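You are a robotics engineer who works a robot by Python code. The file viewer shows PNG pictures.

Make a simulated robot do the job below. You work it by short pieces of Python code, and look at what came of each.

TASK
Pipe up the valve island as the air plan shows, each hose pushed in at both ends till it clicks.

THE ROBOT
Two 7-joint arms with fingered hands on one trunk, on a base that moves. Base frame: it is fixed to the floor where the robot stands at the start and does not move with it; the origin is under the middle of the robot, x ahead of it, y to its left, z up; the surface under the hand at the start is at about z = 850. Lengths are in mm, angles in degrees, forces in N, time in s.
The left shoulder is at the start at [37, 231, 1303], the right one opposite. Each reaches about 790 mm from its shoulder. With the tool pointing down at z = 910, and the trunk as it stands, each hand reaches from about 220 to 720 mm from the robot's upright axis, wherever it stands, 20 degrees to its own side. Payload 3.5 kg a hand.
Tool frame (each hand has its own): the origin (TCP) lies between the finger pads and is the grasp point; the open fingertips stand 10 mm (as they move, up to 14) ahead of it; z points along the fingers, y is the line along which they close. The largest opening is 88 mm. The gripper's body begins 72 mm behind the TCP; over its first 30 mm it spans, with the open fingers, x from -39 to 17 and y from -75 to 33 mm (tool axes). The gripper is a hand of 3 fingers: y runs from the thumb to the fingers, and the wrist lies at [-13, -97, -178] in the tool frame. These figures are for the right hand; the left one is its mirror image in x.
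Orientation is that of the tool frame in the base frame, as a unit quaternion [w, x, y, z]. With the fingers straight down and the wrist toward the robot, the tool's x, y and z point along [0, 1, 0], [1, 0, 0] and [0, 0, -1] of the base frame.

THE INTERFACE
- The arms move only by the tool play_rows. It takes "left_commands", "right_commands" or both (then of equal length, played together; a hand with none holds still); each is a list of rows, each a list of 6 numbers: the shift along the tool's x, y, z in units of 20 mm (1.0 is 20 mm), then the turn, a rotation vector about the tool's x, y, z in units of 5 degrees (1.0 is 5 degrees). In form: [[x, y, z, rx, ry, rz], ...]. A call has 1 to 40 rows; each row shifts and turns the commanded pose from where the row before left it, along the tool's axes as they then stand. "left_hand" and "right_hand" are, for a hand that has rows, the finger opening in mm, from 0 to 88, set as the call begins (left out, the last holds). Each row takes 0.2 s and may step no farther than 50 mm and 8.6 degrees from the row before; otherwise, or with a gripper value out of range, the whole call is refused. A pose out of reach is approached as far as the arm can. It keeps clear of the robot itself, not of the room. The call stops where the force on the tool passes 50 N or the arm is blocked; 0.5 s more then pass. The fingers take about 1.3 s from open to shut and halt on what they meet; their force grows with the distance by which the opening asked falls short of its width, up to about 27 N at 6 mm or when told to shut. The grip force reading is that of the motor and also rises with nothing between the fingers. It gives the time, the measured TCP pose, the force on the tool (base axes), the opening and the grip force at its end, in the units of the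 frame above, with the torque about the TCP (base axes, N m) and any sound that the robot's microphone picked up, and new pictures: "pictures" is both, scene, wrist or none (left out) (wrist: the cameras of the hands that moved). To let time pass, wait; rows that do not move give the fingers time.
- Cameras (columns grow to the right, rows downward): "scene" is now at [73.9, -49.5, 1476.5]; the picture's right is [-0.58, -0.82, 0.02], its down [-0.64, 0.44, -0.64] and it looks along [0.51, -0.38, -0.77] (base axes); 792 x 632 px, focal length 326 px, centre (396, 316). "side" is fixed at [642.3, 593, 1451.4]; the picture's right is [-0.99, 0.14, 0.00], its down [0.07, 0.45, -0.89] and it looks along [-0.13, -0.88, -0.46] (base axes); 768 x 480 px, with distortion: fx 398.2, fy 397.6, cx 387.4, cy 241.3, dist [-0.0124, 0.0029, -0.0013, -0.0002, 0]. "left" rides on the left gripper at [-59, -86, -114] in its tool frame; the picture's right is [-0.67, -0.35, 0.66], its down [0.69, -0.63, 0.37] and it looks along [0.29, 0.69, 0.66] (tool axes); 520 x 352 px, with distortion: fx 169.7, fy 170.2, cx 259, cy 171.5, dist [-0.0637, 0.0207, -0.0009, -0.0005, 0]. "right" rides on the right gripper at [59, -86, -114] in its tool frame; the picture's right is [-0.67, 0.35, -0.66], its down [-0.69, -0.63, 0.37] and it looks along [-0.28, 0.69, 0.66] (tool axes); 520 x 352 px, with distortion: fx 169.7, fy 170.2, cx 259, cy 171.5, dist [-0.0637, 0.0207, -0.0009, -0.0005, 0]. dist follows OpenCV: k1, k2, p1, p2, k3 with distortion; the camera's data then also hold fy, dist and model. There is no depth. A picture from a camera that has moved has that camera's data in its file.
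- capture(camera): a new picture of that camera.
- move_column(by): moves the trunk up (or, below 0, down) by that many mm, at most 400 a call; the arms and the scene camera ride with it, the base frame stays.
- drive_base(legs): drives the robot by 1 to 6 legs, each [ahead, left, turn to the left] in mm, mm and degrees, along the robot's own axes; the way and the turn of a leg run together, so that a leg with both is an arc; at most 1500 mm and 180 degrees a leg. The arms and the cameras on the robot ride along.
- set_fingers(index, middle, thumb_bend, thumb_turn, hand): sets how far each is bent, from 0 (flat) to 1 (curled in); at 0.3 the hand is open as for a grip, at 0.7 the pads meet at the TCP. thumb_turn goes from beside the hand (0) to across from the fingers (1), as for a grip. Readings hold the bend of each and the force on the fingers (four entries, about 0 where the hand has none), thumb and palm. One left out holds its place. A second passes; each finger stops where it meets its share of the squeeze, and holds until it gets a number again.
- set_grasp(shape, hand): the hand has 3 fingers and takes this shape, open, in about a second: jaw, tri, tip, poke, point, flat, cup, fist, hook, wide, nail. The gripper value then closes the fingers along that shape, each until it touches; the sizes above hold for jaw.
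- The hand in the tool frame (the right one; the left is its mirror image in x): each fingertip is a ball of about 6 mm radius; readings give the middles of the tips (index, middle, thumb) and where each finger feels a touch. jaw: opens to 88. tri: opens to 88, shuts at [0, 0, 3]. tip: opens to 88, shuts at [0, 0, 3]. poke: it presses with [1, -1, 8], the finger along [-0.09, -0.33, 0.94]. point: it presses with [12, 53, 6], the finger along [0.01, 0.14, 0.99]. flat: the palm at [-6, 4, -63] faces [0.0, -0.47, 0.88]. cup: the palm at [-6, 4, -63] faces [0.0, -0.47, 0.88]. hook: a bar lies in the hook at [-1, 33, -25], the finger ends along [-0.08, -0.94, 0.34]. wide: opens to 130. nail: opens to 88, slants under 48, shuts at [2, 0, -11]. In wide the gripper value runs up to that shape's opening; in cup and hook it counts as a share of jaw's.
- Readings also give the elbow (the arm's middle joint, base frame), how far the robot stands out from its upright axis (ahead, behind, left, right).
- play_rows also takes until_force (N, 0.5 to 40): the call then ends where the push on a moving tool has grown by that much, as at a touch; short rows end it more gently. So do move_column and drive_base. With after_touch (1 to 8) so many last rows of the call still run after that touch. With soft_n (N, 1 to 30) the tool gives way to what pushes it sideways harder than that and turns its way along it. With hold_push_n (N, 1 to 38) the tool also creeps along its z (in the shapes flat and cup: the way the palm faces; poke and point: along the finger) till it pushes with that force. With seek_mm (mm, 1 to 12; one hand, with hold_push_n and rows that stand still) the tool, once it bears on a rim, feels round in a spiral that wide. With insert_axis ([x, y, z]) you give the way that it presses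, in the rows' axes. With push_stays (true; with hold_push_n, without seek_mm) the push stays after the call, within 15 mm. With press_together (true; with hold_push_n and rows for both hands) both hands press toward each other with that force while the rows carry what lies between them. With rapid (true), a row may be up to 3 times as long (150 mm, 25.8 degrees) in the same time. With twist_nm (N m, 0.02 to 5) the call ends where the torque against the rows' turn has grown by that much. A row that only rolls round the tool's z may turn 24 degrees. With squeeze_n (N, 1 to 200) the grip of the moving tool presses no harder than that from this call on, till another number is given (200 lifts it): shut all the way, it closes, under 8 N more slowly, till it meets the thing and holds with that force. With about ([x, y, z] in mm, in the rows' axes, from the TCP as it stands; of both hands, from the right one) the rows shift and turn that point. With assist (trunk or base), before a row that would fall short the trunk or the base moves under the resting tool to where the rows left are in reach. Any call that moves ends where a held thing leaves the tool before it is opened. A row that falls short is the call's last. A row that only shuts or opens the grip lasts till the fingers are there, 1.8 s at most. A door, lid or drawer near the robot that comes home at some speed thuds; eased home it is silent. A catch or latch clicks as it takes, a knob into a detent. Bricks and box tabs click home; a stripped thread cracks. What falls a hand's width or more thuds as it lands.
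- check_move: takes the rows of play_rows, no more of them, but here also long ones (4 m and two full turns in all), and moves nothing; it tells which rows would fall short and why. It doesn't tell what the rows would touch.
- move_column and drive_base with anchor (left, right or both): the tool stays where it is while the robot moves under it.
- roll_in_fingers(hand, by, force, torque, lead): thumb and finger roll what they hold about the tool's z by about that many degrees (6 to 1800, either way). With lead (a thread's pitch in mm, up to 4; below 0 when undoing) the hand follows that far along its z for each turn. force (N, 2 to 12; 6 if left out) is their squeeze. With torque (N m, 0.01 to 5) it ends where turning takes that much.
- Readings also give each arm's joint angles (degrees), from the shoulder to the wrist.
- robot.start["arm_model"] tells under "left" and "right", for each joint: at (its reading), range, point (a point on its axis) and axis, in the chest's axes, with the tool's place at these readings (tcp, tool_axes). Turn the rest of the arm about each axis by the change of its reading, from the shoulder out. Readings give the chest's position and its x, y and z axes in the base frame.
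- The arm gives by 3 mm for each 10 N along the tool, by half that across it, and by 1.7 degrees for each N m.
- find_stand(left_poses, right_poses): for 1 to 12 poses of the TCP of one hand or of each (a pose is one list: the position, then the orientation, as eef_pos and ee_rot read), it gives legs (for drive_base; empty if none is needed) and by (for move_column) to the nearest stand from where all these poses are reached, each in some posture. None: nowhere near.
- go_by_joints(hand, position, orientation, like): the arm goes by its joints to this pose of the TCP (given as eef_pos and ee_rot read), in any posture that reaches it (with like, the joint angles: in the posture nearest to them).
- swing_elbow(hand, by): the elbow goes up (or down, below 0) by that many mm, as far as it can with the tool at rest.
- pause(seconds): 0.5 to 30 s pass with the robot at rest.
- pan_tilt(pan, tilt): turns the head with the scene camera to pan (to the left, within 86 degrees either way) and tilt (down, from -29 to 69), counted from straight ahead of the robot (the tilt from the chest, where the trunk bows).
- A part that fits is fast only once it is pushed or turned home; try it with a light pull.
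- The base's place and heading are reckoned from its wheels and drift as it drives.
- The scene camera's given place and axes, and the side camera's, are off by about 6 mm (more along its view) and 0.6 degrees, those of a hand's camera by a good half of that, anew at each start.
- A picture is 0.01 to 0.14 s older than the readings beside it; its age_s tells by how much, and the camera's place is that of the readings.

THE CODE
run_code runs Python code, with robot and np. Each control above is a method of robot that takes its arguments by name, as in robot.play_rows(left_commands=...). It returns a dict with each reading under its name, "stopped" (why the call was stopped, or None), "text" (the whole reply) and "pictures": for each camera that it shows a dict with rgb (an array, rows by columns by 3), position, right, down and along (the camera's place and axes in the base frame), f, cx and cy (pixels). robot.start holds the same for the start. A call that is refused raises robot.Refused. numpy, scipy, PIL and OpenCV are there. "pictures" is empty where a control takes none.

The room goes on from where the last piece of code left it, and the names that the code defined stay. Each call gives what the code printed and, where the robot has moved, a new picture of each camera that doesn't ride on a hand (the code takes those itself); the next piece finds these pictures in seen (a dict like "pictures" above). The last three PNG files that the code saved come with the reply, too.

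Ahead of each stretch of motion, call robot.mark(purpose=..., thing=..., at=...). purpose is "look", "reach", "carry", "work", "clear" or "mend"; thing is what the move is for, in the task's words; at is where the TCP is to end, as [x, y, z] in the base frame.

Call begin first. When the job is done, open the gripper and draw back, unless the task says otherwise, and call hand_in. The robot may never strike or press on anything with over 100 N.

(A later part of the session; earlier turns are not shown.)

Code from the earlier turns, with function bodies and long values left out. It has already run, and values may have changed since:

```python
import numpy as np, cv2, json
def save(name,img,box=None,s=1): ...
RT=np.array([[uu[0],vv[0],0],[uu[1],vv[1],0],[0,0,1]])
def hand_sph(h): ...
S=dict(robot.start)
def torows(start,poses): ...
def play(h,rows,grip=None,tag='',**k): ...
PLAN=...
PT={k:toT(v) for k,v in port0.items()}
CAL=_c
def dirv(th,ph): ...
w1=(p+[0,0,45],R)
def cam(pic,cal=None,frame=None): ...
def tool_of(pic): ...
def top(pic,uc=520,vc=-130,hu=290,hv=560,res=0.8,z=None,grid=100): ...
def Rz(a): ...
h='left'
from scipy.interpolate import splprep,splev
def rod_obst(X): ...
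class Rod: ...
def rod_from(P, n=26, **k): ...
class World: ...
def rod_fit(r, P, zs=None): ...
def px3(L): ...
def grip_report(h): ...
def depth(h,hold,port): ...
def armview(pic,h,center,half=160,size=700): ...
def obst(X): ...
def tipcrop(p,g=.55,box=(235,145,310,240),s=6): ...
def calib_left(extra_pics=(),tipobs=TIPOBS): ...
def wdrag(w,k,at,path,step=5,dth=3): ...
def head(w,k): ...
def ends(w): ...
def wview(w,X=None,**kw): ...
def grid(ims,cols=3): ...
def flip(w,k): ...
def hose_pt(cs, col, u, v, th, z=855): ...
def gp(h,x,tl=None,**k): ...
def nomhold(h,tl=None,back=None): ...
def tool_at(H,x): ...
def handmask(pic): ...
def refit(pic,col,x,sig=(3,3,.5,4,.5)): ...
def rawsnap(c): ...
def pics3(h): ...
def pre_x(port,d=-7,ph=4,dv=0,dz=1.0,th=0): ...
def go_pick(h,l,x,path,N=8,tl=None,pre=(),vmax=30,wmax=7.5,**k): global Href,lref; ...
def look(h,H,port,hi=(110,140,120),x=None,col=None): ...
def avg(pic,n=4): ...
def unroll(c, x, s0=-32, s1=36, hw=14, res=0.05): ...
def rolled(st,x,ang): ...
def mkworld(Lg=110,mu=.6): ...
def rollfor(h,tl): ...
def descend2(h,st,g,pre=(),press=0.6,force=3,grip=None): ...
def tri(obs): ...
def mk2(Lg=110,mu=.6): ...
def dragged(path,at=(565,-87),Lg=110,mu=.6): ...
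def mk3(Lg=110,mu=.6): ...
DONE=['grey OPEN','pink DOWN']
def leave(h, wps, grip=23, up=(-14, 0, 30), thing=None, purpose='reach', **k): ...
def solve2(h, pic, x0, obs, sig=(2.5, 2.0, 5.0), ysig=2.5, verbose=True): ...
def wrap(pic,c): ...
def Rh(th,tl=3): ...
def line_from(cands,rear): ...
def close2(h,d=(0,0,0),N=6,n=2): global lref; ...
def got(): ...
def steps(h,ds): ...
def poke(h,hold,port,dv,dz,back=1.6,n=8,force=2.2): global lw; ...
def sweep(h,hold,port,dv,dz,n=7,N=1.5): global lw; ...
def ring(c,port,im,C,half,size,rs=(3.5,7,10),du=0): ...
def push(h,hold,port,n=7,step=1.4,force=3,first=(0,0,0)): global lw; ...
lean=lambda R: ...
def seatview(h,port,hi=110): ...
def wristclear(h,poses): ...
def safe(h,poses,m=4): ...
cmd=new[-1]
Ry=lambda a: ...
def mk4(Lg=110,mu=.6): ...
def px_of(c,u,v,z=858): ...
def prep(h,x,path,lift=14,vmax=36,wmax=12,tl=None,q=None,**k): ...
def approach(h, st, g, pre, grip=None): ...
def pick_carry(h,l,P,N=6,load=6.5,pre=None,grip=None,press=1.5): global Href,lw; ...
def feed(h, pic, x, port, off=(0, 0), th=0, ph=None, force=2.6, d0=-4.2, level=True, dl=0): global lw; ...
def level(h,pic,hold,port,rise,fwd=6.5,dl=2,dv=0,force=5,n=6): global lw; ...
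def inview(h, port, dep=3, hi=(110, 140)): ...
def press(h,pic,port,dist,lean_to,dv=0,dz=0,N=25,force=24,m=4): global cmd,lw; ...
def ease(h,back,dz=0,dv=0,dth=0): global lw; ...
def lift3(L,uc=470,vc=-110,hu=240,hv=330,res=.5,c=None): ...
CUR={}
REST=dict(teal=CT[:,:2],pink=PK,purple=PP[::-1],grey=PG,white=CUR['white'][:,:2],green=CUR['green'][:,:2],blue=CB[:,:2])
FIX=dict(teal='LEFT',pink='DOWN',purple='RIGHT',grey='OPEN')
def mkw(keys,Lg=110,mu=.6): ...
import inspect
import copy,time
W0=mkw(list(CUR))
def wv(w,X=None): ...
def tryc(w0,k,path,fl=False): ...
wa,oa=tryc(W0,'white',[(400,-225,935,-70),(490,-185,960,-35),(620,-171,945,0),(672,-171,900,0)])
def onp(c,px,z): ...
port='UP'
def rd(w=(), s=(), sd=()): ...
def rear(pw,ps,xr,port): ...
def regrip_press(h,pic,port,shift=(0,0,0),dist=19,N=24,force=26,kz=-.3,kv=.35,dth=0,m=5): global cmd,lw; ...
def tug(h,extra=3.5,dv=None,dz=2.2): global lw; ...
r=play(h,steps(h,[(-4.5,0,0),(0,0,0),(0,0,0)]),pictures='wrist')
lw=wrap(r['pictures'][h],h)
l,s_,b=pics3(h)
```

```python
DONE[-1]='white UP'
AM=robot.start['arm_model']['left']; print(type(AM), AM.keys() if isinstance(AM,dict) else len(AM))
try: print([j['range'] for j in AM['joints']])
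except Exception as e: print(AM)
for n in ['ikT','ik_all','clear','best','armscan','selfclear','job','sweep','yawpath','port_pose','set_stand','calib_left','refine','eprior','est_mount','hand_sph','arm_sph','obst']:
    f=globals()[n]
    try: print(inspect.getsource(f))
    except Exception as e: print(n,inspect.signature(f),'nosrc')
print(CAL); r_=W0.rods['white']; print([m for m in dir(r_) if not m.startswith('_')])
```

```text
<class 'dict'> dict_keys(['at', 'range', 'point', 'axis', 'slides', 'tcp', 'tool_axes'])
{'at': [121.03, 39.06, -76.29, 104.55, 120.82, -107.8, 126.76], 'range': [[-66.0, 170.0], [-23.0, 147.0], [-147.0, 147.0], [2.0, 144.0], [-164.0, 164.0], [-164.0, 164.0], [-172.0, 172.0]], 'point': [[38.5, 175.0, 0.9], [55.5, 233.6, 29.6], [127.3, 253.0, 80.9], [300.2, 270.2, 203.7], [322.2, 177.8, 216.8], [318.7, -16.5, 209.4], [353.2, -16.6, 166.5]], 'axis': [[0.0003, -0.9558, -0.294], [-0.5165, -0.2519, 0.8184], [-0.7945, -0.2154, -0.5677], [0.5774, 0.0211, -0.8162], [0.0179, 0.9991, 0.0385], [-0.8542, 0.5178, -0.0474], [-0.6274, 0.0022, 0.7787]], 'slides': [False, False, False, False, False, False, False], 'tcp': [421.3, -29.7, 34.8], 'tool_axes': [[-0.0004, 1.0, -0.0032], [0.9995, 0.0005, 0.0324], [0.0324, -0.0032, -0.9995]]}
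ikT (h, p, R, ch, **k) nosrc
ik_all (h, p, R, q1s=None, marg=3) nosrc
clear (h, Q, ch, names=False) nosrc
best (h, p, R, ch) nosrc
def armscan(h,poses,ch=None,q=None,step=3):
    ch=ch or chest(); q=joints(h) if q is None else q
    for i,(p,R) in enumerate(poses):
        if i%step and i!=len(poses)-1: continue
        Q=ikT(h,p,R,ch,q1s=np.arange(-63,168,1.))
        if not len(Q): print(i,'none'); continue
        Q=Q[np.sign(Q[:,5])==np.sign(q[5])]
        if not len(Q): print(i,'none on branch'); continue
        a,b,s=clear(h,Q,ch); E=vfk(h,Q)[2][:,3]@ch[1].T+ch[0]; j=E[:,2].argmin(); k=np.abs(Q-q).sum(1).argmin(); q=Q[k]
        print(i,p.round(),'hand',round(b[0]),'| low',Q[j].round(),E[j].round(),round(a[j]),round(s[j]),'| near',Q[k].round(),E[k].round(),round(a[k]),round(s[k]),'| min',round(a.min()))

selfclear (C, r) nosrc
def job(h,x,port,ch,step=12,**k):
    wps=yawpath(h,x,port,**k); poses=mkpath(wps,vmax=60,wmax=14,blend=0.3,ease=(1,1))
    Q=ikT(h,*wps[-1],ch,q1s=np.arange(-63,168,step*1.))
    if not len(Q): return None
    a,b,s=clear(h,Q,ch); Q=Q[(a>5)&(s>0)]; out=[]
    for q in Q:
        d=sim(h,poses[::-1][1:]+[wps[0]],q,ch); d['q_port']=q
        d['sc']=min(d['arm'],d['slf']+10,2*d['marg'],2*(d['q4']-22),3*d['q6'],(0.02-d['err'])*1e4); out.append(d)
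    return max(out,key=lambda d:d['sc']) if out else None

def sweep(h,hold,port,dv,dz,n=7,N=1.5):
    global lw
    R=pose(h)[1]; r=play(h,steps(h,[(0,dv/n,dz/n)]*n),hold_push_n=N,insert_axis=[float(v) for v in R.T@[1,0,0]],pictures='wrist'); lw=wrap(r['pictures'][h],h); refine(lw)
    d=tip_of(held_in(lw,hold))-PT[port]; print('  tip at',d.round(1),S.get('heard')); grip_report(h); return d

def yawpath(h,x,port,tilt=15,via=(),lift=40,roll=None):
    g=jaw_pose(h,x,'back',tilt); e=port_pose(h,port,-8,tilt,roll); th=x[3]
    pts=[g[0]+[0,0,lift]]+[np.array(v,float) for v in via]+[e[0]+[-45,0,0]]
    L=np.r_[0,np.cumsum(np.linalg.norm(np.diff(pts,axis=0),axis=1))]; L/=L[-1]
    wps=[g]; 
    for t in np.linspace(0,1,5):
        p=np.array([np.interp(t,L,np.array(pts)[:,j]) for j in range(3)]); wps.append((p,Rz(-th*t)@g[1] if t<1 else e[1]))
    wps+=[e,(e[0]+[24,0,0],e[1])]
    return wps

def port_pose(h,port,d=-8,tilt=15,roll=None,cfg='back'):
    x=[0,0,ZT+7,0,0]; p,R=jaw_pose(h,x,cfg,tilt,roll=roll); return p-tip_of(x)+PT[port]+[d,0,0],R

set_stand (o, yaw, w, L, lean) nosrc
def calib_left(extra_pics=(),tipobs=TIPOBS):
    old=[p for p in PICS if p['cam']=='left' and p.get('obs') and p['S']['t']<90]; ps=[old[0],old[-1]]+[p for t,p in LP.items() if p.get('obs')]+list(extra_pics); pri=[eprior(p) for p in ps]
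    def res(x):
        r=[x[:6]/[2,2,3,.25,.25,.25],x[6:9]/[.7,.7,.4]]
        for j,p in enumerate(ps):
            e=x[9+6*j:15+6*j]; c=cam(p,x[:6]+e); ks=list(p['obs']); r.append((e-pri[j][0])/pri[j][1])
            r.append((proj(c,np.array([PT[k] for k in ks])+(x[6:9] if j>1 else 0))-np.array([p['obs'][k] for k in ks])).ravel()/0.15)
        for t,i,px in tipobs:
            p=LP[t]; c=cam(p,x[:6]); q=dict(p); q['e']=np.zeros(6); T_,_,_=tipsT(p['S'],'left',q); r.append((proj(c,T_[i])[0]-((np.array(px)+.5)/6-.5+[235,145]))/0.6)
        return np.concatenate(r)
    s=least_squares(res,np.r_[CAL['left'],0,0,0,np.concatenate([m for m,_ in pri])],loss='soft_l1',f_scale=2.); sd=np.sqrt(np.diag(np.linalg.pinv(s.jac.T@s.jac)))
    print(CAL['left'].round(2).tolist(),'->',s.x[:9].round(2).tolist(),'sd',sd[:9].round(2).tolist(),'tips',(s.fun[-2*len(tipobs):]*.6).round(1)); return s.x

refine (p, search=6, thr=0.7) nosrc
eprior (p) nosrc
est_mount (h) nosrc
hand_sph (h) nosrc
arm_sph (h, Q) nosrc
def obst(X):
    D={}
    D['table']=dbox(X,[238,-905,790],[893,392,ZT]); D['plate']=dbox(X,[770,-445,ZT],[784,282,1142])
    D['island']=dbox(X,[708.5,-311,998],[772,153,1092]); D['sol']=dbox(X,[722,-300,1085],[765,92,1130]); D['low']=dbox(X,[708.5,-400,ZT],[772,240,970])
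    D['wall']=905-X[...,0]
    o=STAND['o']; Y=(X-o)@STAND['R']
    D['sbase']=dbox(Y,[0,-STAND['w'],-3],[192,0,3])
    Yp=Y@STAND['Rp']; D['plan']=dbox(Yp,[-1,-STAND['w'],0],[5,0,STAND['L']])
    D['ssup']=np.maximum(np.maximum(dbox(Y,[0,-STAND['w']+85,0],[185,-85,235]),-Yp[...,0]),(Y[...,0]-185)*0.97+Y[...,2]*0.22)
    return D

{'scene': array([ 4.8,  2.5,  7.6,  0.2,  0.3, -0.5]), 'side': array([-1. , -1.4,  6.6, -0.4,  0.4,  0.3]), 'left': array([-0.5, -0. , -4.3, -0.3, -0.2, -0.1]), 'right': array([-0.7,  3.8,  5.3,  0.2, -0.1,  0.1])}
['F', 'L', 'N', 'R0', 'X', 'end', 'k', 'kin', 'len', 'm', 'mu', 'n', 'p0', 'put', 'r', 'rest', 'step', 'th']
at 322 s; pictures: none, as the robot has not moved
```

```python
r_=W0.rods['white']; print(r_.N,r_.n,np.round(r_.L,1),r_.len if not callable(r_.len) else 'f',np.round(r_.k,4),np.round(r_.m,3),r_.r,r_.mu,r_.th[:3].round(3),r_.X[:4].round(1))
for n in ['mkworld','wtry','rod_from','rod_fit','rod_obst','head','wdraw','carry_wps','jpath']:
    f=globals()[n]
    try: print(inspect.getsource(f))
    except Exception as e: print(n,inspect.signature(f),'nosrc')
print(list(REST),FIX,{k:round(np.linalg.norm(np.diff(W0.rods[k].X,axis=0),axis=1).sum()) for k in W0.rods})
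import dis,io
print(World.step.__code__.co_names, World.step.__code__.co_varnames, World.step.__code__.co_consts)
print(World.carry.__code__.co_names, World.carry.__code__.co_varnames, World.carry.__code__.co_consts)
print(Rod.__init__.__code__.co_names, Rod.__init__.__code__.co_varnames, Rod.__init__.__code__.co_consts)
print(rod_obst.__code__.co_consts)
```

```text
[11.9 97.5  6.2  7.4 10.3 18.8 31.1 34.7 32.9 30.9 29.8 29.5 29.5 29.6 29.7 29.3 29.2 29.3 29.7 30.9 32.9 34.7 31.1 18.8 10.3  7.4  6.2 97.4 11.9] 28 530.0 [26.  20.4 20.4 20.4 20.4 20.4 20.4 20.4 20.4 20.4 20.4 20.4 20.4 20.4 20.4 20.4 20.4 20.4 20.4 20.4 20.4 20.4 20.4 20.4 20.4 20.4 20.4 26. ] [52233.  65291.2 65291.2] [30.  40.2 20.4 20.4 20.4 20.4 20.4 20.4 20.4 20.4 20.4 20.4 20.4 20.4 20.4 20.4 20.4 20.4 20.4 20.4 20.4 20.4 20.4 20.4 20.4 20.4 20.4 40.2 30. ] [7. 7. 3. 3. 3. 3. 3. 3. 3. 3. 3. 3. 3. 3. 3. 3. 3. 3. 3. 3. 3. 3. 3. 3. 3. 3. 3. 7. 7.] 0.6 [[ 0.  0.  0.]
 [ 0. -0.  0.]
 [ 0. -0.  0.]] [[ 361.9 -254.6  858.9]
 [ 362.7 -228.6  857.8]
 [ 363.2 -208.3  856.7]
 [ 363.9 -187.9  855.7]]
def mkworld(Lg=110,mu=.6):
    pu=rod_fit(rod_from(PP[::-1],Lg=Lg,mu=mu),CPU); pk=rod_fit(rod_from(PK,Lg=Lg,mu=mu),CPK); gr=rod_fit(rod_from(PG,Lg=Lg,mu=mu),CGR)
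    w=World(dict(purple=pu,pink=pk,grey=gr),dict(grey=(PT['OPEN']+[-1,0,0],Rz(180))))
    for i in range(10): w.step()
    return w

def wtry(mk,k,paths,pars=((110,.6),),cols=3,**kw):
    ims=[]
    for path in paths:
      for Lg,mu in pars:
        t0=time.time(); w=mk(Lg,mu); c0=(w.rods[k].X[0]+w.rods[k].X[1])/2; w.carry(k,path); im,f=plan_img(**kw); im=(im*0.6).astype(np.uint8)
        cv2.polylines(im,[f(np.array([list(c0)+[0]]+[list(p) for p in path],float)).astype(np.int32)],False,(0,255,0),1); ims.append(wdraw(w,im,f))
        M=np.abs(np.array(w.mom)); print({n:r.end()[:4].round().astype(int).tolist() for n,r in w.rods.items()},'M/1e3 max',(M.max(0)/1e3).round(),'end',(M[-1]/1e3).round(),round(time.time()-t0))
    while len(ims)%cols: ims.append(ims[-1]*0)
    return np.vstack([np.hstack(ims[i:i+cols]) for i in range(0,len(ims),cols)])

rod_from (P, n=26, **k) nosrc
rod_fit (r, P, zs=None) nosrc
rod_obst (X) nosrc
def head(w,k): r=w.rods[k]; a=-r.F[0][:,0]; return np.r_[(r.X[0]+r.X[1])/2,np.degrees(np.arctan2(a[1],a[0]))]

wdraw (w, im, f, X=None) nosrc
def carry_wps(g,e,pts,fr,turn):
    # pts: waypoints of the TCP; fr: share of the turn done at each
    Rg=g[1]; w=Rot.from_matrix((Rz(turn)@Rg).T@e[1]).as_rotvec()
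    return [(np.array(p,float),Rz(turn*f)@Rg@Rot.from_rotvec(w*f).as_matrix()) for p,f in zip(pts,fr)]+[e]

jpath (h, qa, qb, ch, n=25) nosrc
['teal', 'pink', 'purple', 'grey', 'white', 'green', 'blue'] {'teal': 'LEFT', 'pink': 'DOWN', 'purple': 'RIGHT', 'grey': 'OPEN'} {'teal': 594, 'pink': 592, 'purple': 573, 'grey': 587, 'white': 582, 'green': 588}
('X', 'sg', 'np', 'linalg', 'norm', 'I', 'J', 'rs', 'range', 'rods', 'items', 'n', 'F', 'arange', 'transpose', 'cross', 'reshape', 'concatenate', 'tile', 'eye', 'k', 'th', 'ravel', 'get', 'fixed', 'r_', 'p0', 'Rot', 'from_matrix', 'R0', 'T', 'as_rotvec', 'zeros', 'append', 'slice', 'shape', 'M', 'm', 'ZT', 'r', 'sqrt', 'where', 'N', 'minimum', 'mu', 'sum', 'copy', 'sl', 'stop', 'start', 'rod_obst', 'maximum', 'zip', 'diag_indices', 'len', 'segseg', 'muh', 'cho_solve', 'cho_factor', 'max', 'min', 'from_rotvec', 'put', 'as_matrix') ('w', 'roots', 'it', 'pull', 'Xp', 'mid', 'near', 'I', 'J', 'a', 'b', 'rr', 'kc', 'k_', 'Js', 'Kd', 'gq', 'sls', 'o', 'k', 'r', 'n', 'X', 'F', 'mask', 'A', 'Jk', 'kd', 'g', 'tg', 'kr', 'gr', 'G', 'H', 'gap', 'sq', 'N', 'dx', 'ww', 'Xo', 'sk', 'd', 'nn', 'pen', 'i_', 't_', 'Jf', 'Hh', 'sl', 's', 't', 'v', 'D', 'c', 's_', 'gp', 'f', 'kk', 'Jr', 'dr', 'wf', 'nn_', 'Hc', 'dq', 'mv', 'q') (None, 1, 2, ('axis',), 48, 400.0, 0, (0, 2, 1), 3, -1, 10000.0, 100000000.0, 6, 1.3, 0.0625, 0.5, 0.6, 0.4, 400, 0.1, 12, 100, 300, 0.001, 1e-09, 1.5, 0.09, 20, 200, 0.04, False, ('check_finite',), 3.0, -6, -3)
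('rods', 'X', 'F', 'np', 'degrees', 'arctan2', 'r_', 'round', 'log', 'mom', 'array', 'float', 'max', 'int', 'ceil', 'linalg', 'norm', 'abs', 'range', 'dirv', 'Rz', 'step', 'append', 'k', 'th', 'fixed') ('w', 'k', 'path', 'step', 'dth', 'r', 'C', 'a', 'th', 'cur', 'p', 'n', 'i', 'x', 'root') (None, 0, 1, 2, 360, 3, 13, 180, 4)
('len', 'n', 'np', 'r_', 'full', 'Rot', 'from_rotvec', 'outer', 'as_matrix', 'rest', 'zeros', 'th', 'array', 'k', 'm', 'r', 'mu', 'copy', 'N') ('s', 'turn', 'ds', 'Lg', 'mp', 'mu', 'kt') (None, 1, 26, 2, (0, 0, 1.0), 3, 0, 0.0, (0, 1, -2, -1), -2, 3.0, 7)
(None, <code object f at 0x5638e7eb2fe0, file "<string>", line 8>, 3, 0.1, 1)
at 322 s; pictures: none, as the robot has not moved
```

```python
cs=cam(s_); cb=cam(b); A3=lambda L:[np.array(p,float) for p in L]
L3=lambda L,c=None,vc=-110:lift3(L,uc=480,vc=vc,hu=250,c=c or cs)
CUR['white']=A3([[681,-171,903]])+L3([(766,100,49),(755,200,44),(735,300,34),(705,390,22),(660,475,11),(622,535,4),(612,580,3),(632,628,3),(690,666,4),(790,712,9),(870,757,6),(950,805,4),(1052,853,7)])
CUR['green']=L3([(298,697,8),(400,682,11),(520,665,15),(600,655,12),(680,656,10),(750,675,6),(795,715,3),(790,755,3),(745,782,3),(650,782,3),(500,775,3),(380,768,4),(283,765,7)])
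CUR['pink']=A3([[681,-241,903],[644,-232,898],[614,-206,891],[597,-163,884],[600,-124,879],[612,-86,877],[624,-52,877],[618,-23,877],[590,-10,877],[553,-5,875],[515,-8,863]])+L3([(475,520,4),(500,600,4),(520,672,7)])
CUR['teal']=A3([[681,-319,903],[649,-315,898],[616,-290,891],[596,-253,883],[590,-211,876],[594,-171,871],[599,-137,869],[590,-106,866],[563,-92,864],[531,-76,861],[497,-50,860],[463,-19,863],[430,13,865],[410,33,860]])
CUR['grey']=A3([[681,-21,903],[648,-21,899],[610,-22,891],[579,-16,879],[538,-3,865],[502,18,857],[471,38,854],[451,40,854],[434,29,854],[430,10,855],[452,-22,860],[487,-65,857],[531,-122,854],[578,-186,858]])
CUR['purple']=A3([[681,-373,903],[645,-362,896],[618,-335,887]])+L3([(1080,205,27),(1000,218,20),(920,200,13),(860,175,9),(810,163,8),(772,190,8),(770,250,10),(805,310,12),(845,390,8),(880,480,4),(900,580,3),(918,685,7)])
FIX['white']='UP'
save('a.png',top(s_,uc=380,vc=-660,hu=130,hv=220,res=0.4))
W0=mkw(['teal','pink','purple','grey','white','green']); print(ends(W0)); save('b.png',wview(W0,uc=480,vc=-110,hu=250,hv=330,res=.8))
print(np.round(REST['blue']).tolist()); print(np.round(REST['white']).tolist())
```

```text
{'teal': [[694, -319, 903, 0], [379, 71, 858, 135]], 'pink': [[694, -241, 903, 0], [362, -32, 859, -162]], 'purple': [[694, -373, 903, 0], [377, -247, 858, -158]], 'grey': [[694, -21, 903, 0], [585, -197, 858, -56]], 'white': [[694, -171, 903, 0], [299, -316, 858, -122]], 'green': [[380, 79, 874, 91], [346, 90, 858, 88]]}
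[[438.0, 318.0], [482.0, 291.0], [539.0, 257.0], [588.0, 228.0], [622.0, 206.0], [636.0, 192.0], [640.0, 176.0], [632.0, 160.0], [615.0, 154.0], [590.0, 163.0], [541.0, 192.0], [505.0, 219.0], [461.0, 250.0], [419.0, 282.0]]
[[311.0, -330.0], [320.0, -280.0], [333.0, -220.0], [344.0, -160.0], [347.0, -120.0], [342.0, -92.0], [326.0, -79.0], [308.0, -85.0], [298.0, -105.0], [296.0, -160.0], [297.0, -230.0], [296.0, -280.0], [294.0, -330.0]]
at 322 s; pictures: a.png, b.png
```

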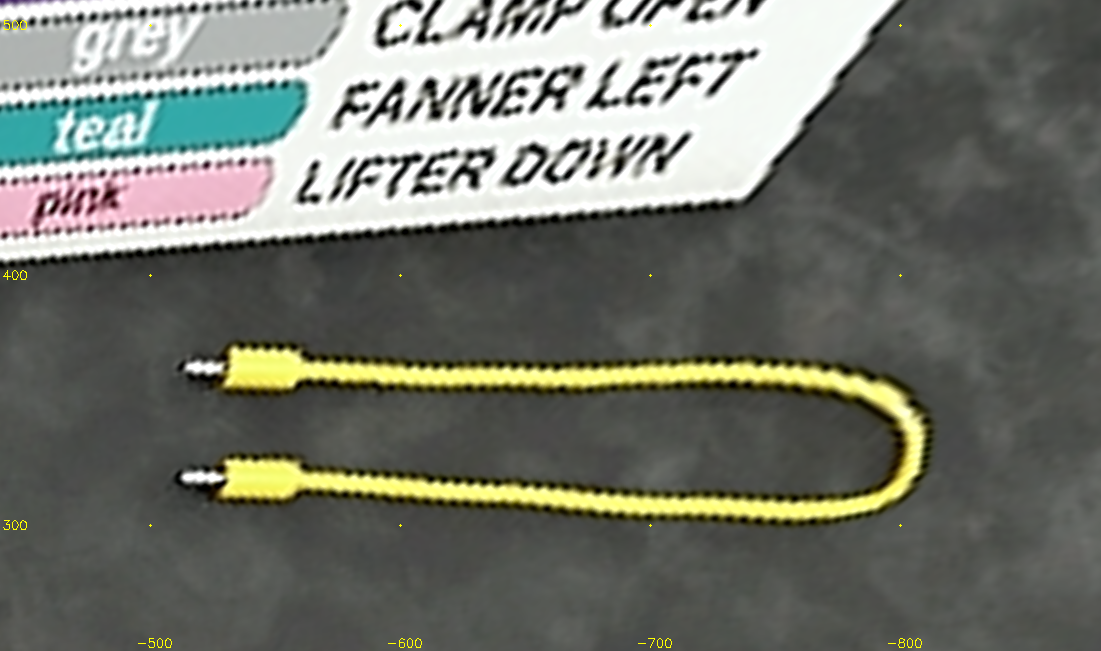

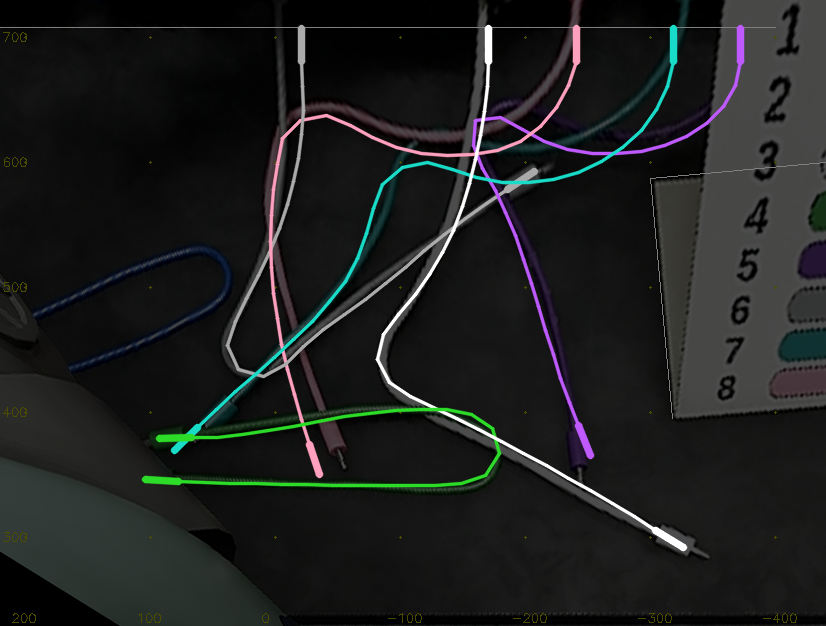

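```python
YL=np.array([(510-.4*y,-440-.4*x) for x,y in [(303,370),(400,375),(550,379),(700,373),(800,373),(870,385),(908,415),(917,450),(903,487),(860,505),(780,511),(650,503),(500,493),(400,486),(303,480)]])
REST['yellow']=YL; CUR['yellow']=[np.r_[p,858 if i in(0,len(YL)-1) else 854] for i,p in enumerate(YL)]
def alen(P):
    P=np.array(P,float); tck,_=splprep(P.T,s=0); Q=np.array(splev(np.linspace(0,1,300),tck)).T; return np.linalg.norm(np.diff(Q,axis=0),axis=1).sum()
print({k:(round(alen(REST[k])),round(alen(CUR[k]))) for k in CUR})
class W2(World):
    pins=None
    def step(w,roots={},it=10,pull=None):
        P_=list(pull or [])+[p for v in (w.pins or {}).values() for p in v]
        return World.step(w,roots,it,P_ or None)
def mkw(keys,Lg=110,mu=.6,both=()):
    rods={}
    for k in keys:
        P_=np.array(REST[k],float); P_=P_*alen(CUR[k])/alen(P_); rods[k]=rod_fit(rod_from(P_,Lg=Lg,mu=mu),CUR[k])
    w=W2(rods,{k:(PT[FIX[k]]+[-1,0,0],Rz(180)) for k in keys if k in FIX}); w.pins={}
    for k in both:
        w=stub(w,k); w.pins[k]=pinset(w,k,np.r_[PT[PLAN[k][0]]+[-14.5,0,0],0])
    for i in range(10): w.step()
    return w
def stub(w,k):
    rods=copy.deepcopy(w.rods); r=rods[k]; F=r.F[-1]; a=F[:,0]; up=np.array([0,0,1.])-a*a[2]; up/=np.linalg.norm(up); G=np.c_[up,np.cross(a,up),np.cross(up,np.cross(a,up))]
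    r.rest=np.concatenate([r.rest,(F.T@G)[None]]); r.th=np.vstack([r.th,np.zeros(3)]); r.L=np.r_[r.L,10.]; r.m=np.r_[r.m,.01]; r.r=np.r_[r.r,.1]; r.N=np.r_[r.N,0]; r.n+=1; r.put(r.p0,r.R0); r.stub=True
    w2=W2(rods,dict(w.fixed)); w2.pins={}; old=getattr(w,'seat',{}); w2.seat=dict(old)
    for j,x in old.items(): w2.pins[j]=pinset(w2,j,x)
    return w2
def pinset(w,k,x):
    e=w.sl[k].stop-1; a=dirv(x[3],0); C=np.array(x[:3],float)
    if not hasattr(w,'seat'): w.seat={}
    w.seat[k]=np.array(x,float); return [(e-2,C-13*a),(e-1,C+13*a),(e,C+13*a+[0,0,10])]
def tail(w,k):
    r=w.rods[k]; j=-2 if getattr(r,'stub',False) else -1; a=r.X[j]-r.X[j-1]; return np.r_[(r.X[j]+r.X[j-1])/2,np.degrees(np.arctan2(a[1],a[0]))]
def carry2(w,k,path,th0=None,step=8,dth=4):
    w=stub(w,k); cur=tail(w,k); r=w.rods[k]; w.mom=[]
    if th0 is not None: cur[3]+=360*np.round((th0-cur[3])/360)
    path=[(cur[0],cur[1],cur[2]+18,cur[3])]+list(path)
    for p in path:
        p=np.array(p,float); n=max(1,int(np.ceil(max(np.linalg.norm((p-cur)[:3])/step,abs(p[3]-cur[3])/dth))))
        for j in range(n):
            x=cur+(p-cur)*(j+1)/n; w.pins[k]=pinset(w,k,x); w.step(); w.mom.append(Rz(x[3]).T@(r.F[-2]@(r.k*r.th[-2])))
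        cur=p
    for j in range(6): w.step()
    w.mom.append(Rz(x[3]).T@(r.F[-2]@(r.k*r.th[-2]))); return w
def ends(w): return {k:tail(w,k).round().astype(int).tolist() for k in w.rods if k not in getattr(w,'seat',{})}
def momtxt(w): M=np.array(w.mom)/1e3; return 'M max %s end %s'%(np.abs(M).max(0).round().tolist(),M[-1].round().tolist())
COLS=dict(teal=(0,210,210),pink=(255,150,190),purple=(170,80,255),grey=(150,150,150),white=(255,255,255),green=(40,220,40),blue=(60,110,255),yellow=(255,240,60),red=(255,50,50))
def wv(w,res=1.5,v0=330,v1=-440,txt=''):
    Wd=int((v0-v1)/res); Ht=int(490/res); Hs=int(230/res); im=np.zeros((Ht+Hs,Wd,3),np.uint8)+30
    f=lambda X:np.c_[(v0-X[:,1])/res,(725-X[:,0])/res]; f2=lambda X:np.c_[(v0-X[:,1])/res,Ht+(1075-X[:,2])/res]
    for u in range(300,701,100):
        for v in range(int(np.ceil(v1/100))*100,v0,100): cv2.circle(im,tuple(f(np.array([[u,v]]))[0].astype(int)),1,(255,255,0),-1)
        cv2.putText(im,str(u),(0,int((725-u)/res)+4),0,.35,(255,255,0),1)
    for v in range(int(np.ceil(v1/100))*100,v0,100): cv2.putText(im,str(v),(int((v0-v)/res)-12,Ht-3),0,.35,(255,255,0),1)
    cv2.polylines(im,[f(np.array([[708,240],[708,-400]])).astype(np.int32),f(np.array([[430,-735],[395,-318],[587,-300],[625,-725]])).astype(np.int32),f(np.array([[238,400],[238,-900]])).astype(np.int32)],False,(120,120,120),1)
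    segs=[]
    for k,r in w.rods.items():
        X=r.X[:-1] if getattr(r,'stub',False) else r.X
        for i in range(len(X)-1): segs.append((X[i:i+2],COLS[k],i in(0,len(X)-2)))
    for ff,key in ((f,lambda s:s[0][:,2].mean()),(f2,lambda s:-s[0][:,0].mean())):
        for X,c,pl in sorted(segs,key=key):
            p=ff(X); t=max(2,int((13 if pl else 5)/res)); d=(p[1]-p[0])*.15
            cv2.line(im,tuple((p[0]+d).astype(int)),tuple((p[1]-d).astype(int)),(0,0,0),t+3,cv2.LINE_AA); cv2.line(im,tuple((p[0]-d).astype(int)) if not pl else tuple(p[0].astype(int)),tuple((p[1]+d).astype(int)) if not pl else tuple(p[1].astype(int)),c,t,cv2.LINE_AA)
    cv2.putText(im,txt,(30,Ht-20),0,.5,(255,255,255),1); im[:,-1]=200; im[-1]=200; return im
t=time.time(); W0=mkw(['teal','pink','purple','grey','white','green']); print(ends(W0))
w1=carry2(W0,'grey',[(600,-195,950,-40),(620,-185,1030,-10),(674,-181,1028,0)]); print(momtxt(w1),ends(w1),time.time()-t)
save('a.png',grid([wv(W0,1.1),wv(w1,1.1)],2)); print(PLAN)
```

```text
{'teal': (542, 500), 'pink': (540, 509), 'purple': (521, 530), 'grey': (535, 539), 'white': (530, 535), 'green': (536, 535), 'yellow': (520, 521)}
{'teal': [401, 37, 862, 137], 'pink': [380, -44, 858, -163], 'purple': [372, -245, 858, -161], 'grey': [585, -198, 858, -56], 'white': [296, -316, 858, -122], 'green': [345, 90, 858, 89]}
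Traceback (most recent call last):
  File "code278", line 64, in <module>
    w1=carry2(W0,'grey',[(600,-195,950,-40),(620,-185,1030,-10),(674,-181,1028,0)]); print(momtxt(w1),ends(w1),time.time()-t)
  File "code278", line 33, in carry2
    w=stub(w,k); cur=tail(w,k); r=w.rods[k]; w.mom=[]
  File "code278", line 22, in stub
    r.rest=np.concatenate([r.rest,(F.T@G)[None]]); r.th=np.vstack([r.th,np.zeros(3)]); r.L=np.r_[r.L,10.]; r.m=np.r_[r.m,.01]; r.r=np.r_[r.r,.1]; r.N=np.r_[r.N,0]; r.n+=1; r.put(r.p0,r.R0); r.stub=True
                                                                                                                                                                            ~~~~~^^^^^^^^^^^
ValueError: operands could not be broadcast together with shapes (29,3) (28,1)
at 322 s; pictures: none, as the robot has not moved
```

```python
def stub(w,k):
    rods=copy.deepcopy(w.rods); r=rods[k]; F=r.F[-1]; a=F[:,0]; up=np.array([0,0,1.])-a*a[2]; up/=np.linalg.norm(up); G=np.c_[up,np.cross(a,up),np.cross(up,np.cross(a,up))]
    r.rest=np.concatenate([r.rest,(F.T@G)[None]]); r.th=np.vstack([r.th,np.zeros(3)]); r.len=np.r_[r.len,10.]; r.m=np.r_[r.m,.01]; r.r=np.r_[r.r,.1]; r.N=np.r_[r.N,0]; r.n+=1; r.put(r.p0,r.R0); r.stub=True
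    w2=W2(rods,dict(w.fixed)); w2.pins={}; old=getattr(w,'seat',{}); w2.seat=dict(old)
    for j,x in old.items(): w2.pins[j]=pinset(w2,j,x)
    return w2
t=time.time()
w1=carry2(W0,'grey',[(600,-195,950,-40),(620,-185,1030,-10),(674,-181,1028,0)]); print(momtxt(w1),ends(w1),time.time()-t)
save('a.png',grid([wv(W0,1.1),wv(w1,1.1)],2)); print(PLAN); print((np.array(wa.mom)/1e3)[-1].round(),np.abs(np.array(wa.mom)/1e3).max(0).round())
```

```text
M max [2.0, 23.0, 4.0] end [-1.0, 19.0, 4.0] {'teal': [392, -42, 877, 153], 'pink': [380, -38, 858, 166], 'purple': [384, -203, 859, -138], 'white': [297, -315, 858, -124], 'green': [345, 89, 858, 90]} 7.172297477722168
{'blue': ('AIR', 'OUT'), 'yellow': ('1', 'SHUT'), 'red': ('2', 'BLOW'), 'white': ('3', 'UP'), 'green': ('4', 'SUCK'), 'purple': ('5', 'RIGHT'), 'grey': ('6', 'OPEN'), 'teal': ('7', 'LEFT'), 'pink': ('8', 'DOWN')}
[ 1.  8. -7.] [ 2. 15.  9.]
at 322 s; pictures: a.png
```

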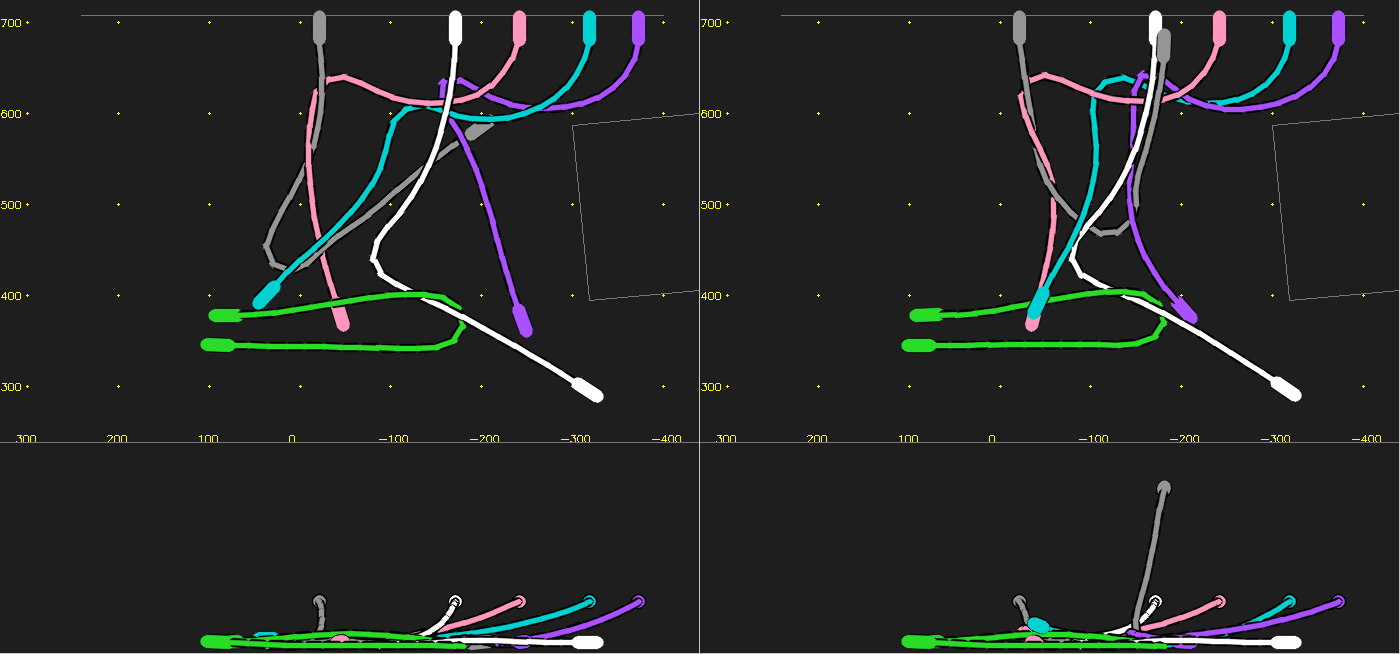

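```python
def upP(port,mid,th):
    v=PT[port][1]; return [(mid[0],mid[1],mid[2],th*.55),(590,v*.8+mid[1]*.2,1050,th*.15),(640,v,1036,0),(693,v,1028,0)]
def carry1(w,k,path,fl=False,th0=None):
    w=copy.deepcopy(w)
    if fl: flip(w,k)
    x=head(w,k); w.carry(k,[(x[0],x[1],878,x[3])]+path,step=8,dth=4); return w
t=time.time(); ims=[]
gpath=[(450,100,930,55),(600,111,945,5),(693,111,903,0)]
wA=carry1(W0,'green',gpath); print('a',momtxt(wA),ends(wA)); ims.append(wv(wA,txt='green inner'))
wB=carry1(W0,'green',gpath,True); print('b',momtxt(wB),ends(wB)); ims.append(wv(wB,txt='green outer'))
w2=carry2(W0,'teal',upP('7',(430,-60,980),135)); print('teal',momtxt(w2),ends(w2)); ims.append(wv(w2,txt='teal'))
w3=carry2(w2,'pink',upP('8',(430,-130,980),200),th0=200); print('teal,pink',momtxt(w3),ends(w3)); ims.append(wv(w3,txt='teal,pink'))
w4=carry2(w1,'teal',upP('7',(430,-100,980),150),th0=150); print('grey,teal',momtxt(w4),ends(w4)); ims.append(wv(w4,txt='grey,teal'))
w5=carry2(w4,'pink',upP('8',(430,-130,980),180),th0=180); print('grey,teal,pink',momtxt(w5),ends(w5)); ims.append(wv(w5,txt='grey,teal,pink'))
save('a.png',grid(ims,3)); print(time.time()-t)
```

```text
a M max [3.0, 12.0, 15.0] end [-0.0, 8.0, 15.0] {'teal': [401, 28, 864, 142], 'pink': [379, -26, 863, -179], 'purple': [373, -248, 858, -157], 'grey': [585, -199, 858, -60], 'white': [319, -290, 858, -129], 'green': [311, 125, 858, 111]}
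b M max [0.0, 15.0, 20.0] end [0.0, 7.0, 14.0] {'teal': [443, 66, 858, 117], 'pink': [379, -41, 859, -166], 'purple': [374, -248, 858, -156], 'grey': [582, -199, 858, -68], 'white': [340, -261, 858, -129], 'green': [353, 116, 859, 134]}
teal M max [15.0, 23.0, 17.0] end [-12.0, 15.0, 2.0] {'pink': [378, -42, 858, -169], 'purple': [371, -249, 858, -158], 'grey': [586, -198, 858, -53], 'white': [298, -314, 858, -127], 'green': [344, 88, 858, 91]}
teal,pink M max [12.0, 42.0, 28.0] end [4.0, 13.0, 16.0] {'purple': [375, -255, 858, -161], 'grey': [582, -216, 857, -77], 'white': [300, -313, 858, -133], 'green': [343, 89, 858, 103]}
grey,teal M max [15.0, 31.0, 21.0] end [-14.0, 13.0, 6.0] {'pink': [380, -40, 858, 163], 'purple': [383, -206, 858, -145], 'white': [297, -314, 858, -123], 'green': [344, 88, 858, 92]}
grey,teal,pink M max [15.0, 49.0, 32.0] end [2.0, 13.0, 16.0] {'purple': [381, -218, 858, -154], 'white': [292, -317, 858, -126], 'green': [345, 84, 858, 104]}
60.40088176727295
at 322 s; pictures: a.png
```

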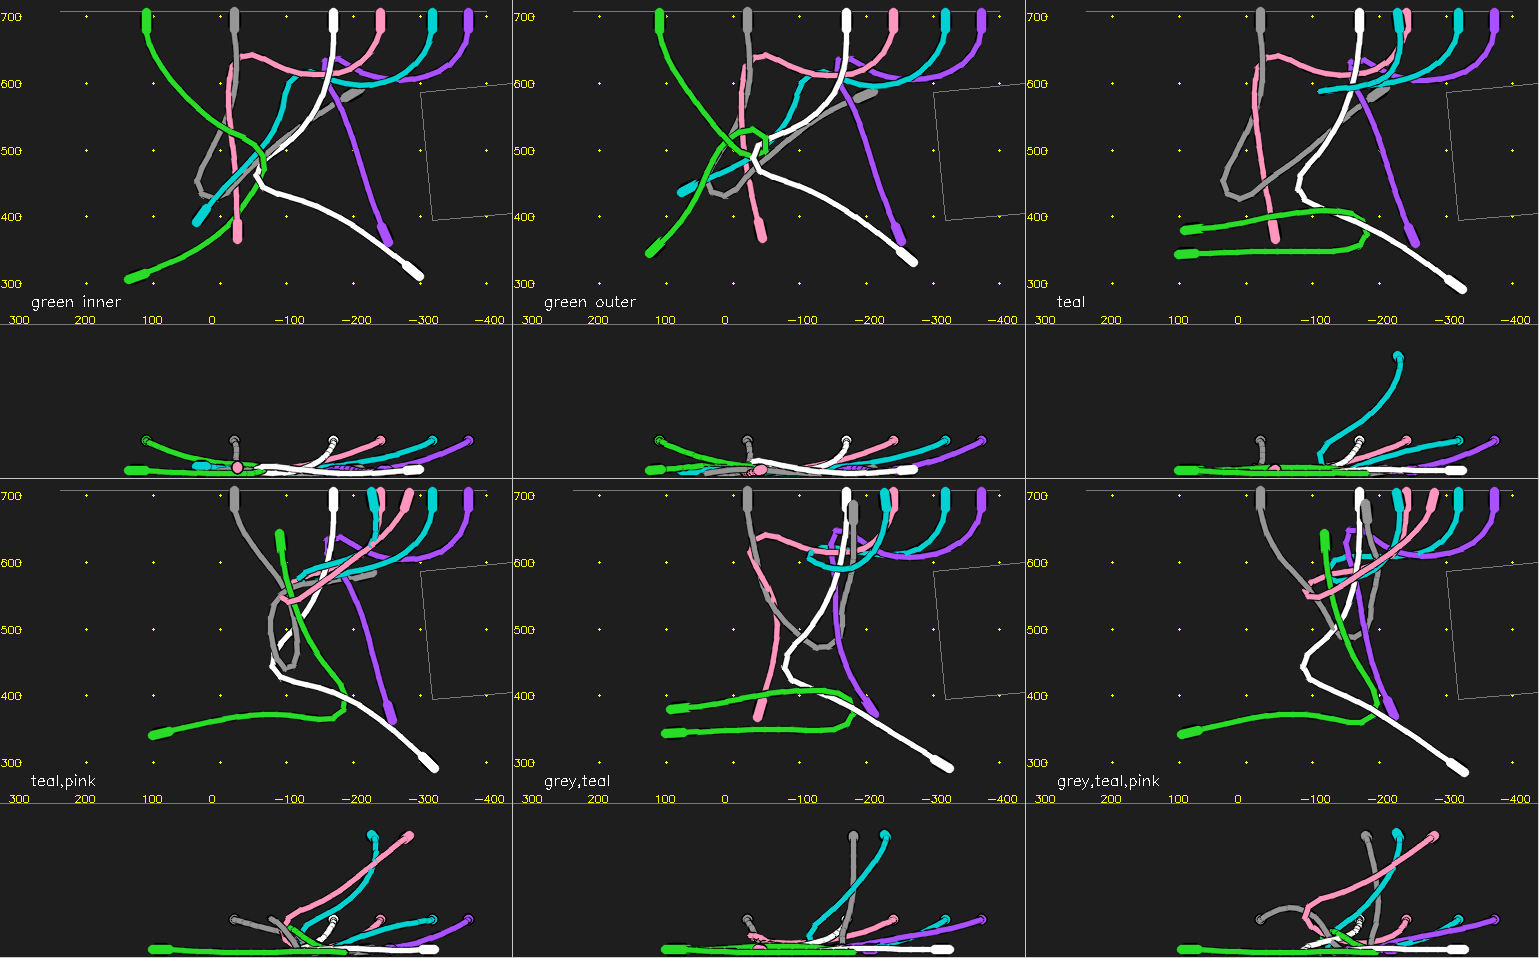

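```python
t=time.time(); ims=[]
w=copy.deepcopy(W0); wdrag(w,'grey',(560,-162),[(-40,-18,0,-12),(-82,-28,0,-26)]); print(ends(w)); ims.append(wv(w,txt='grey swing'))
wdrag(w,'green',(388,10),[(0,0,22,0),(-45,-5,26,8),(-80,-15,22,18),(-85,-17,-5,18)]); print(head(w,'green').round(),ends(w)); ims.append(wv(w,txt='green over')); Wg=w
w2=carry2(w,'teal',upP('7',(430,-60,980),135)); print('teal',momtxt(w2),ends(w2)); ims.append(wv(w2,txt='teal'))
w3=carry2(w2,'grey',upP('6',(520,-210,990),-75)); print('grey',momtxt(w3),ends(w3)); ims.append(wv(w3,txt='grey'))
w4=carry2(w3,'pink',upP('8',(430,-130,980),180),th0=180); print('pink',momtxt(w4),ends(w4)); ims.append(wv(w4,txt='pink'))
w5=carry2(w3,'pink',upP('8',(430,-130,980),-180),th0=-180); print('pink ccw',momtxt(w5),ends(w5)); ims.append(wv(w5,txt='pink ccw'))
save('a.png',grid(ims,3)); print(time.time()-t)
```

```text
{'teal': [401, 28, 864, 137], 'pink': [379, -43, 858, -165], 'purple': [369, -251, 858, -158], 'grey': [487, -234, 858, -86], 'white': [297, -315, 858, -126], 'green': [345, 89, 858, 91]}
[273.  57. 858. 117.] {'teal': [399, 17, 865, 142], 'pink': [378, -41, 859, -168], 'purple': [369, -254, 858, -157], 'grey': [488, -236, 858, -85], 'white': [300, -312, 858, -122], 'green': [345, 87, 858, 91]}
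teal M max [15.0, 24.0, 17.0] end [-7.0, 18.0, -1.0] {'pink': [377, -39, 859, -171], 'purple': [369, -257, 858, -156], 'grey': [490, -236, 858, -84], 'white': [301, -310, 858, -124], 'green': [345, 85, 858, 91]}
grey M max [1.0, 21.0, 8.0] end [-1.0, 18.0, 5.0] {'pink': [379, -44, 858, 168], 'purple': [395, -38, 869, 135], 'white': [302, -309, 858, -125], 'green': [344, 84, 858, 91]}
pink M max [14.0, 50.0, 27.0] end [-4.0, 17.0, 18.0] {'purple': [352, -167, 864, 176], 'white': [302, -311, 858, -125], 'green': [344, 83, 858, 92]}
pink ccw M max [8.0, 24.0, 26.0] end [5.0, 10.0, 20.0] {'purple': [399, -306, 858, -132], 'white': [303, -310, 858, -125], 'green': [344, 83, 858, 91]}
53.86214351654053
at 322 s; pictures: a.png
```

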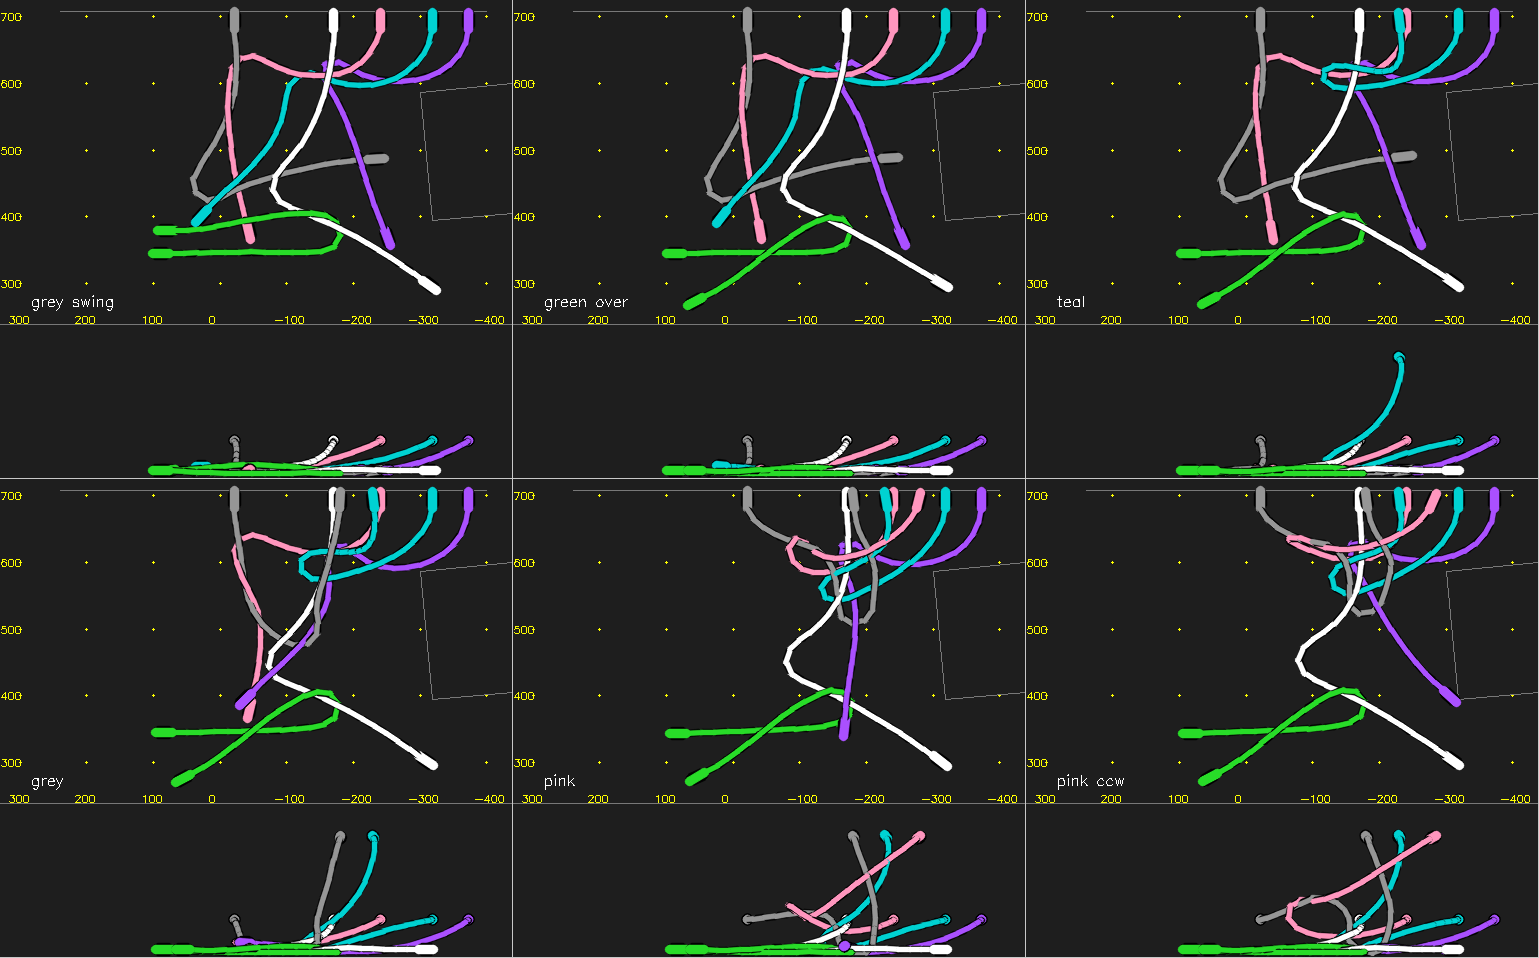

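```python
hs=hand_sph('left'); print(type(hs),[np.round(a,0).tolist() for a in hs] if isinstance(hs,tuple) else np.round(hs).tolist())
t=time.time(); ims=[]
w2b=carry2(Wg,'teal',upP('7',(430,-60,980),-225),th0=-225); print('teal ccw',momtxt(w2b),ends(w2b)); ims.append(wv(w2b,txt='teal ccw'))
w3=carry2(w2,'purple',upP('5',(400,-200,980),200),th0=200); print('purple cw',momtxt(w3),ends(w3)); ims.append(wv(w3,txt='purple cw'))
w3b=carry2(w2,'purple',upP('5',(400,-200,980),-160),th0=-160); print('purple ccw',momtxt(w3b),ends(w3b)); ims.append(wv(w3b,txt='purple ccw'))
w4=carry2(w3,'grey',upP('6',(520,-210,990),-75)); print('grey',momtxt(w4),ends(w4)); ims.append(wv(w4,txt='cw, grey'))
w4b=carry2(w3b,'grey',upP('6',(520,-210,990),-75)); print('grey',momtxt(w4b),ends(w4b)); ims.append(wv(w4b,txt='ccw, grey'))
w5=carry2(w4b,'pink',[(400,-100,1000,-120),(480,-230,1070,-50),(600,-281,1060,-10),(640,-281,1036,0),(693,-281,1028,0)],th0=-180); print('pink ccw',momtxt(w5),ends(w5)); ims.append(wv(w5,txt='pink ccw'))
save('a.png',grid(ims,3)); print(time.time()-t)
```

```text
<class 'numpy.ndarray'> [[13.0, -97.0, -178.0, 48.0], [13.0, -75.0, -149.0, 38.0], [13.0, -53.0, -120.0, 33.0], [11.0, -30.0, -88.0, 27.0], [8.0, -5.0, -65.0, 20.0], [3.0, 22.0, -50.0, 18.0], [3.0, 25.0, -27.0, 15.0], [3.0, -38.0, -60.0, 17.0], [-0.0, -28.0, -30.0, 11.0], [-62.0, -93.0, -121.0, 25.0], [-30.0, -80.0, -125.0, 13.0]]
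teal ccw M max [6.0, 22.0, 17.0] end [5.0, 15.0, 5.0] {'pink': [377, -39, 859, -171], 'purple': [370, -257, 858, -156], 'grey': [490, -237, 858, -84], 'white': [302, -310, 858, -124], 'green': [345, 85, 858, 91]}
purple cw M max [11.0, 20.0, 17.0] end [-11.0, 6.0, -7.0] {'pink': [377, -39, 859, -172], 'grey': [494, -236, 858, -82], 'white': [303, -309, 858, -126], 'green': [344, 84, 858, 91]}
purple ccw M max [10.0, 25.0, 19.0] end [7.0, 11.0, -10.0] {'pink': [377, -39, 859, -172], 'grey': [494, -236, 858, -82], 'white': [303, -309, 858, -126], 'green': [344, 84, 858, 91]}
grey M max [1.0, 21.0, 8.0] end [0.0, 12.0, 6.0] {'pink': [381, -52, 858, 167], 'white': [305, -308, 858, -126], 'green': [343, 83, 858, 91]}
grey M max [1.0, 21.0, 8.0] end [-0.0, 14.0, 5.0] {'pink': [381, -50, 858, 167], 'white': [305, -308, 858, -126], 'green': [344, 83, 858, 91]}
pink ccw M max [6.0, 20.0, 24.0] end [5.0, 10.0, 17.0] {'white': [305, -309, 858, -127], 'green': [343, 82, 858, 92]}
53.64671301841736
at 322 s; pictures: a.png
```

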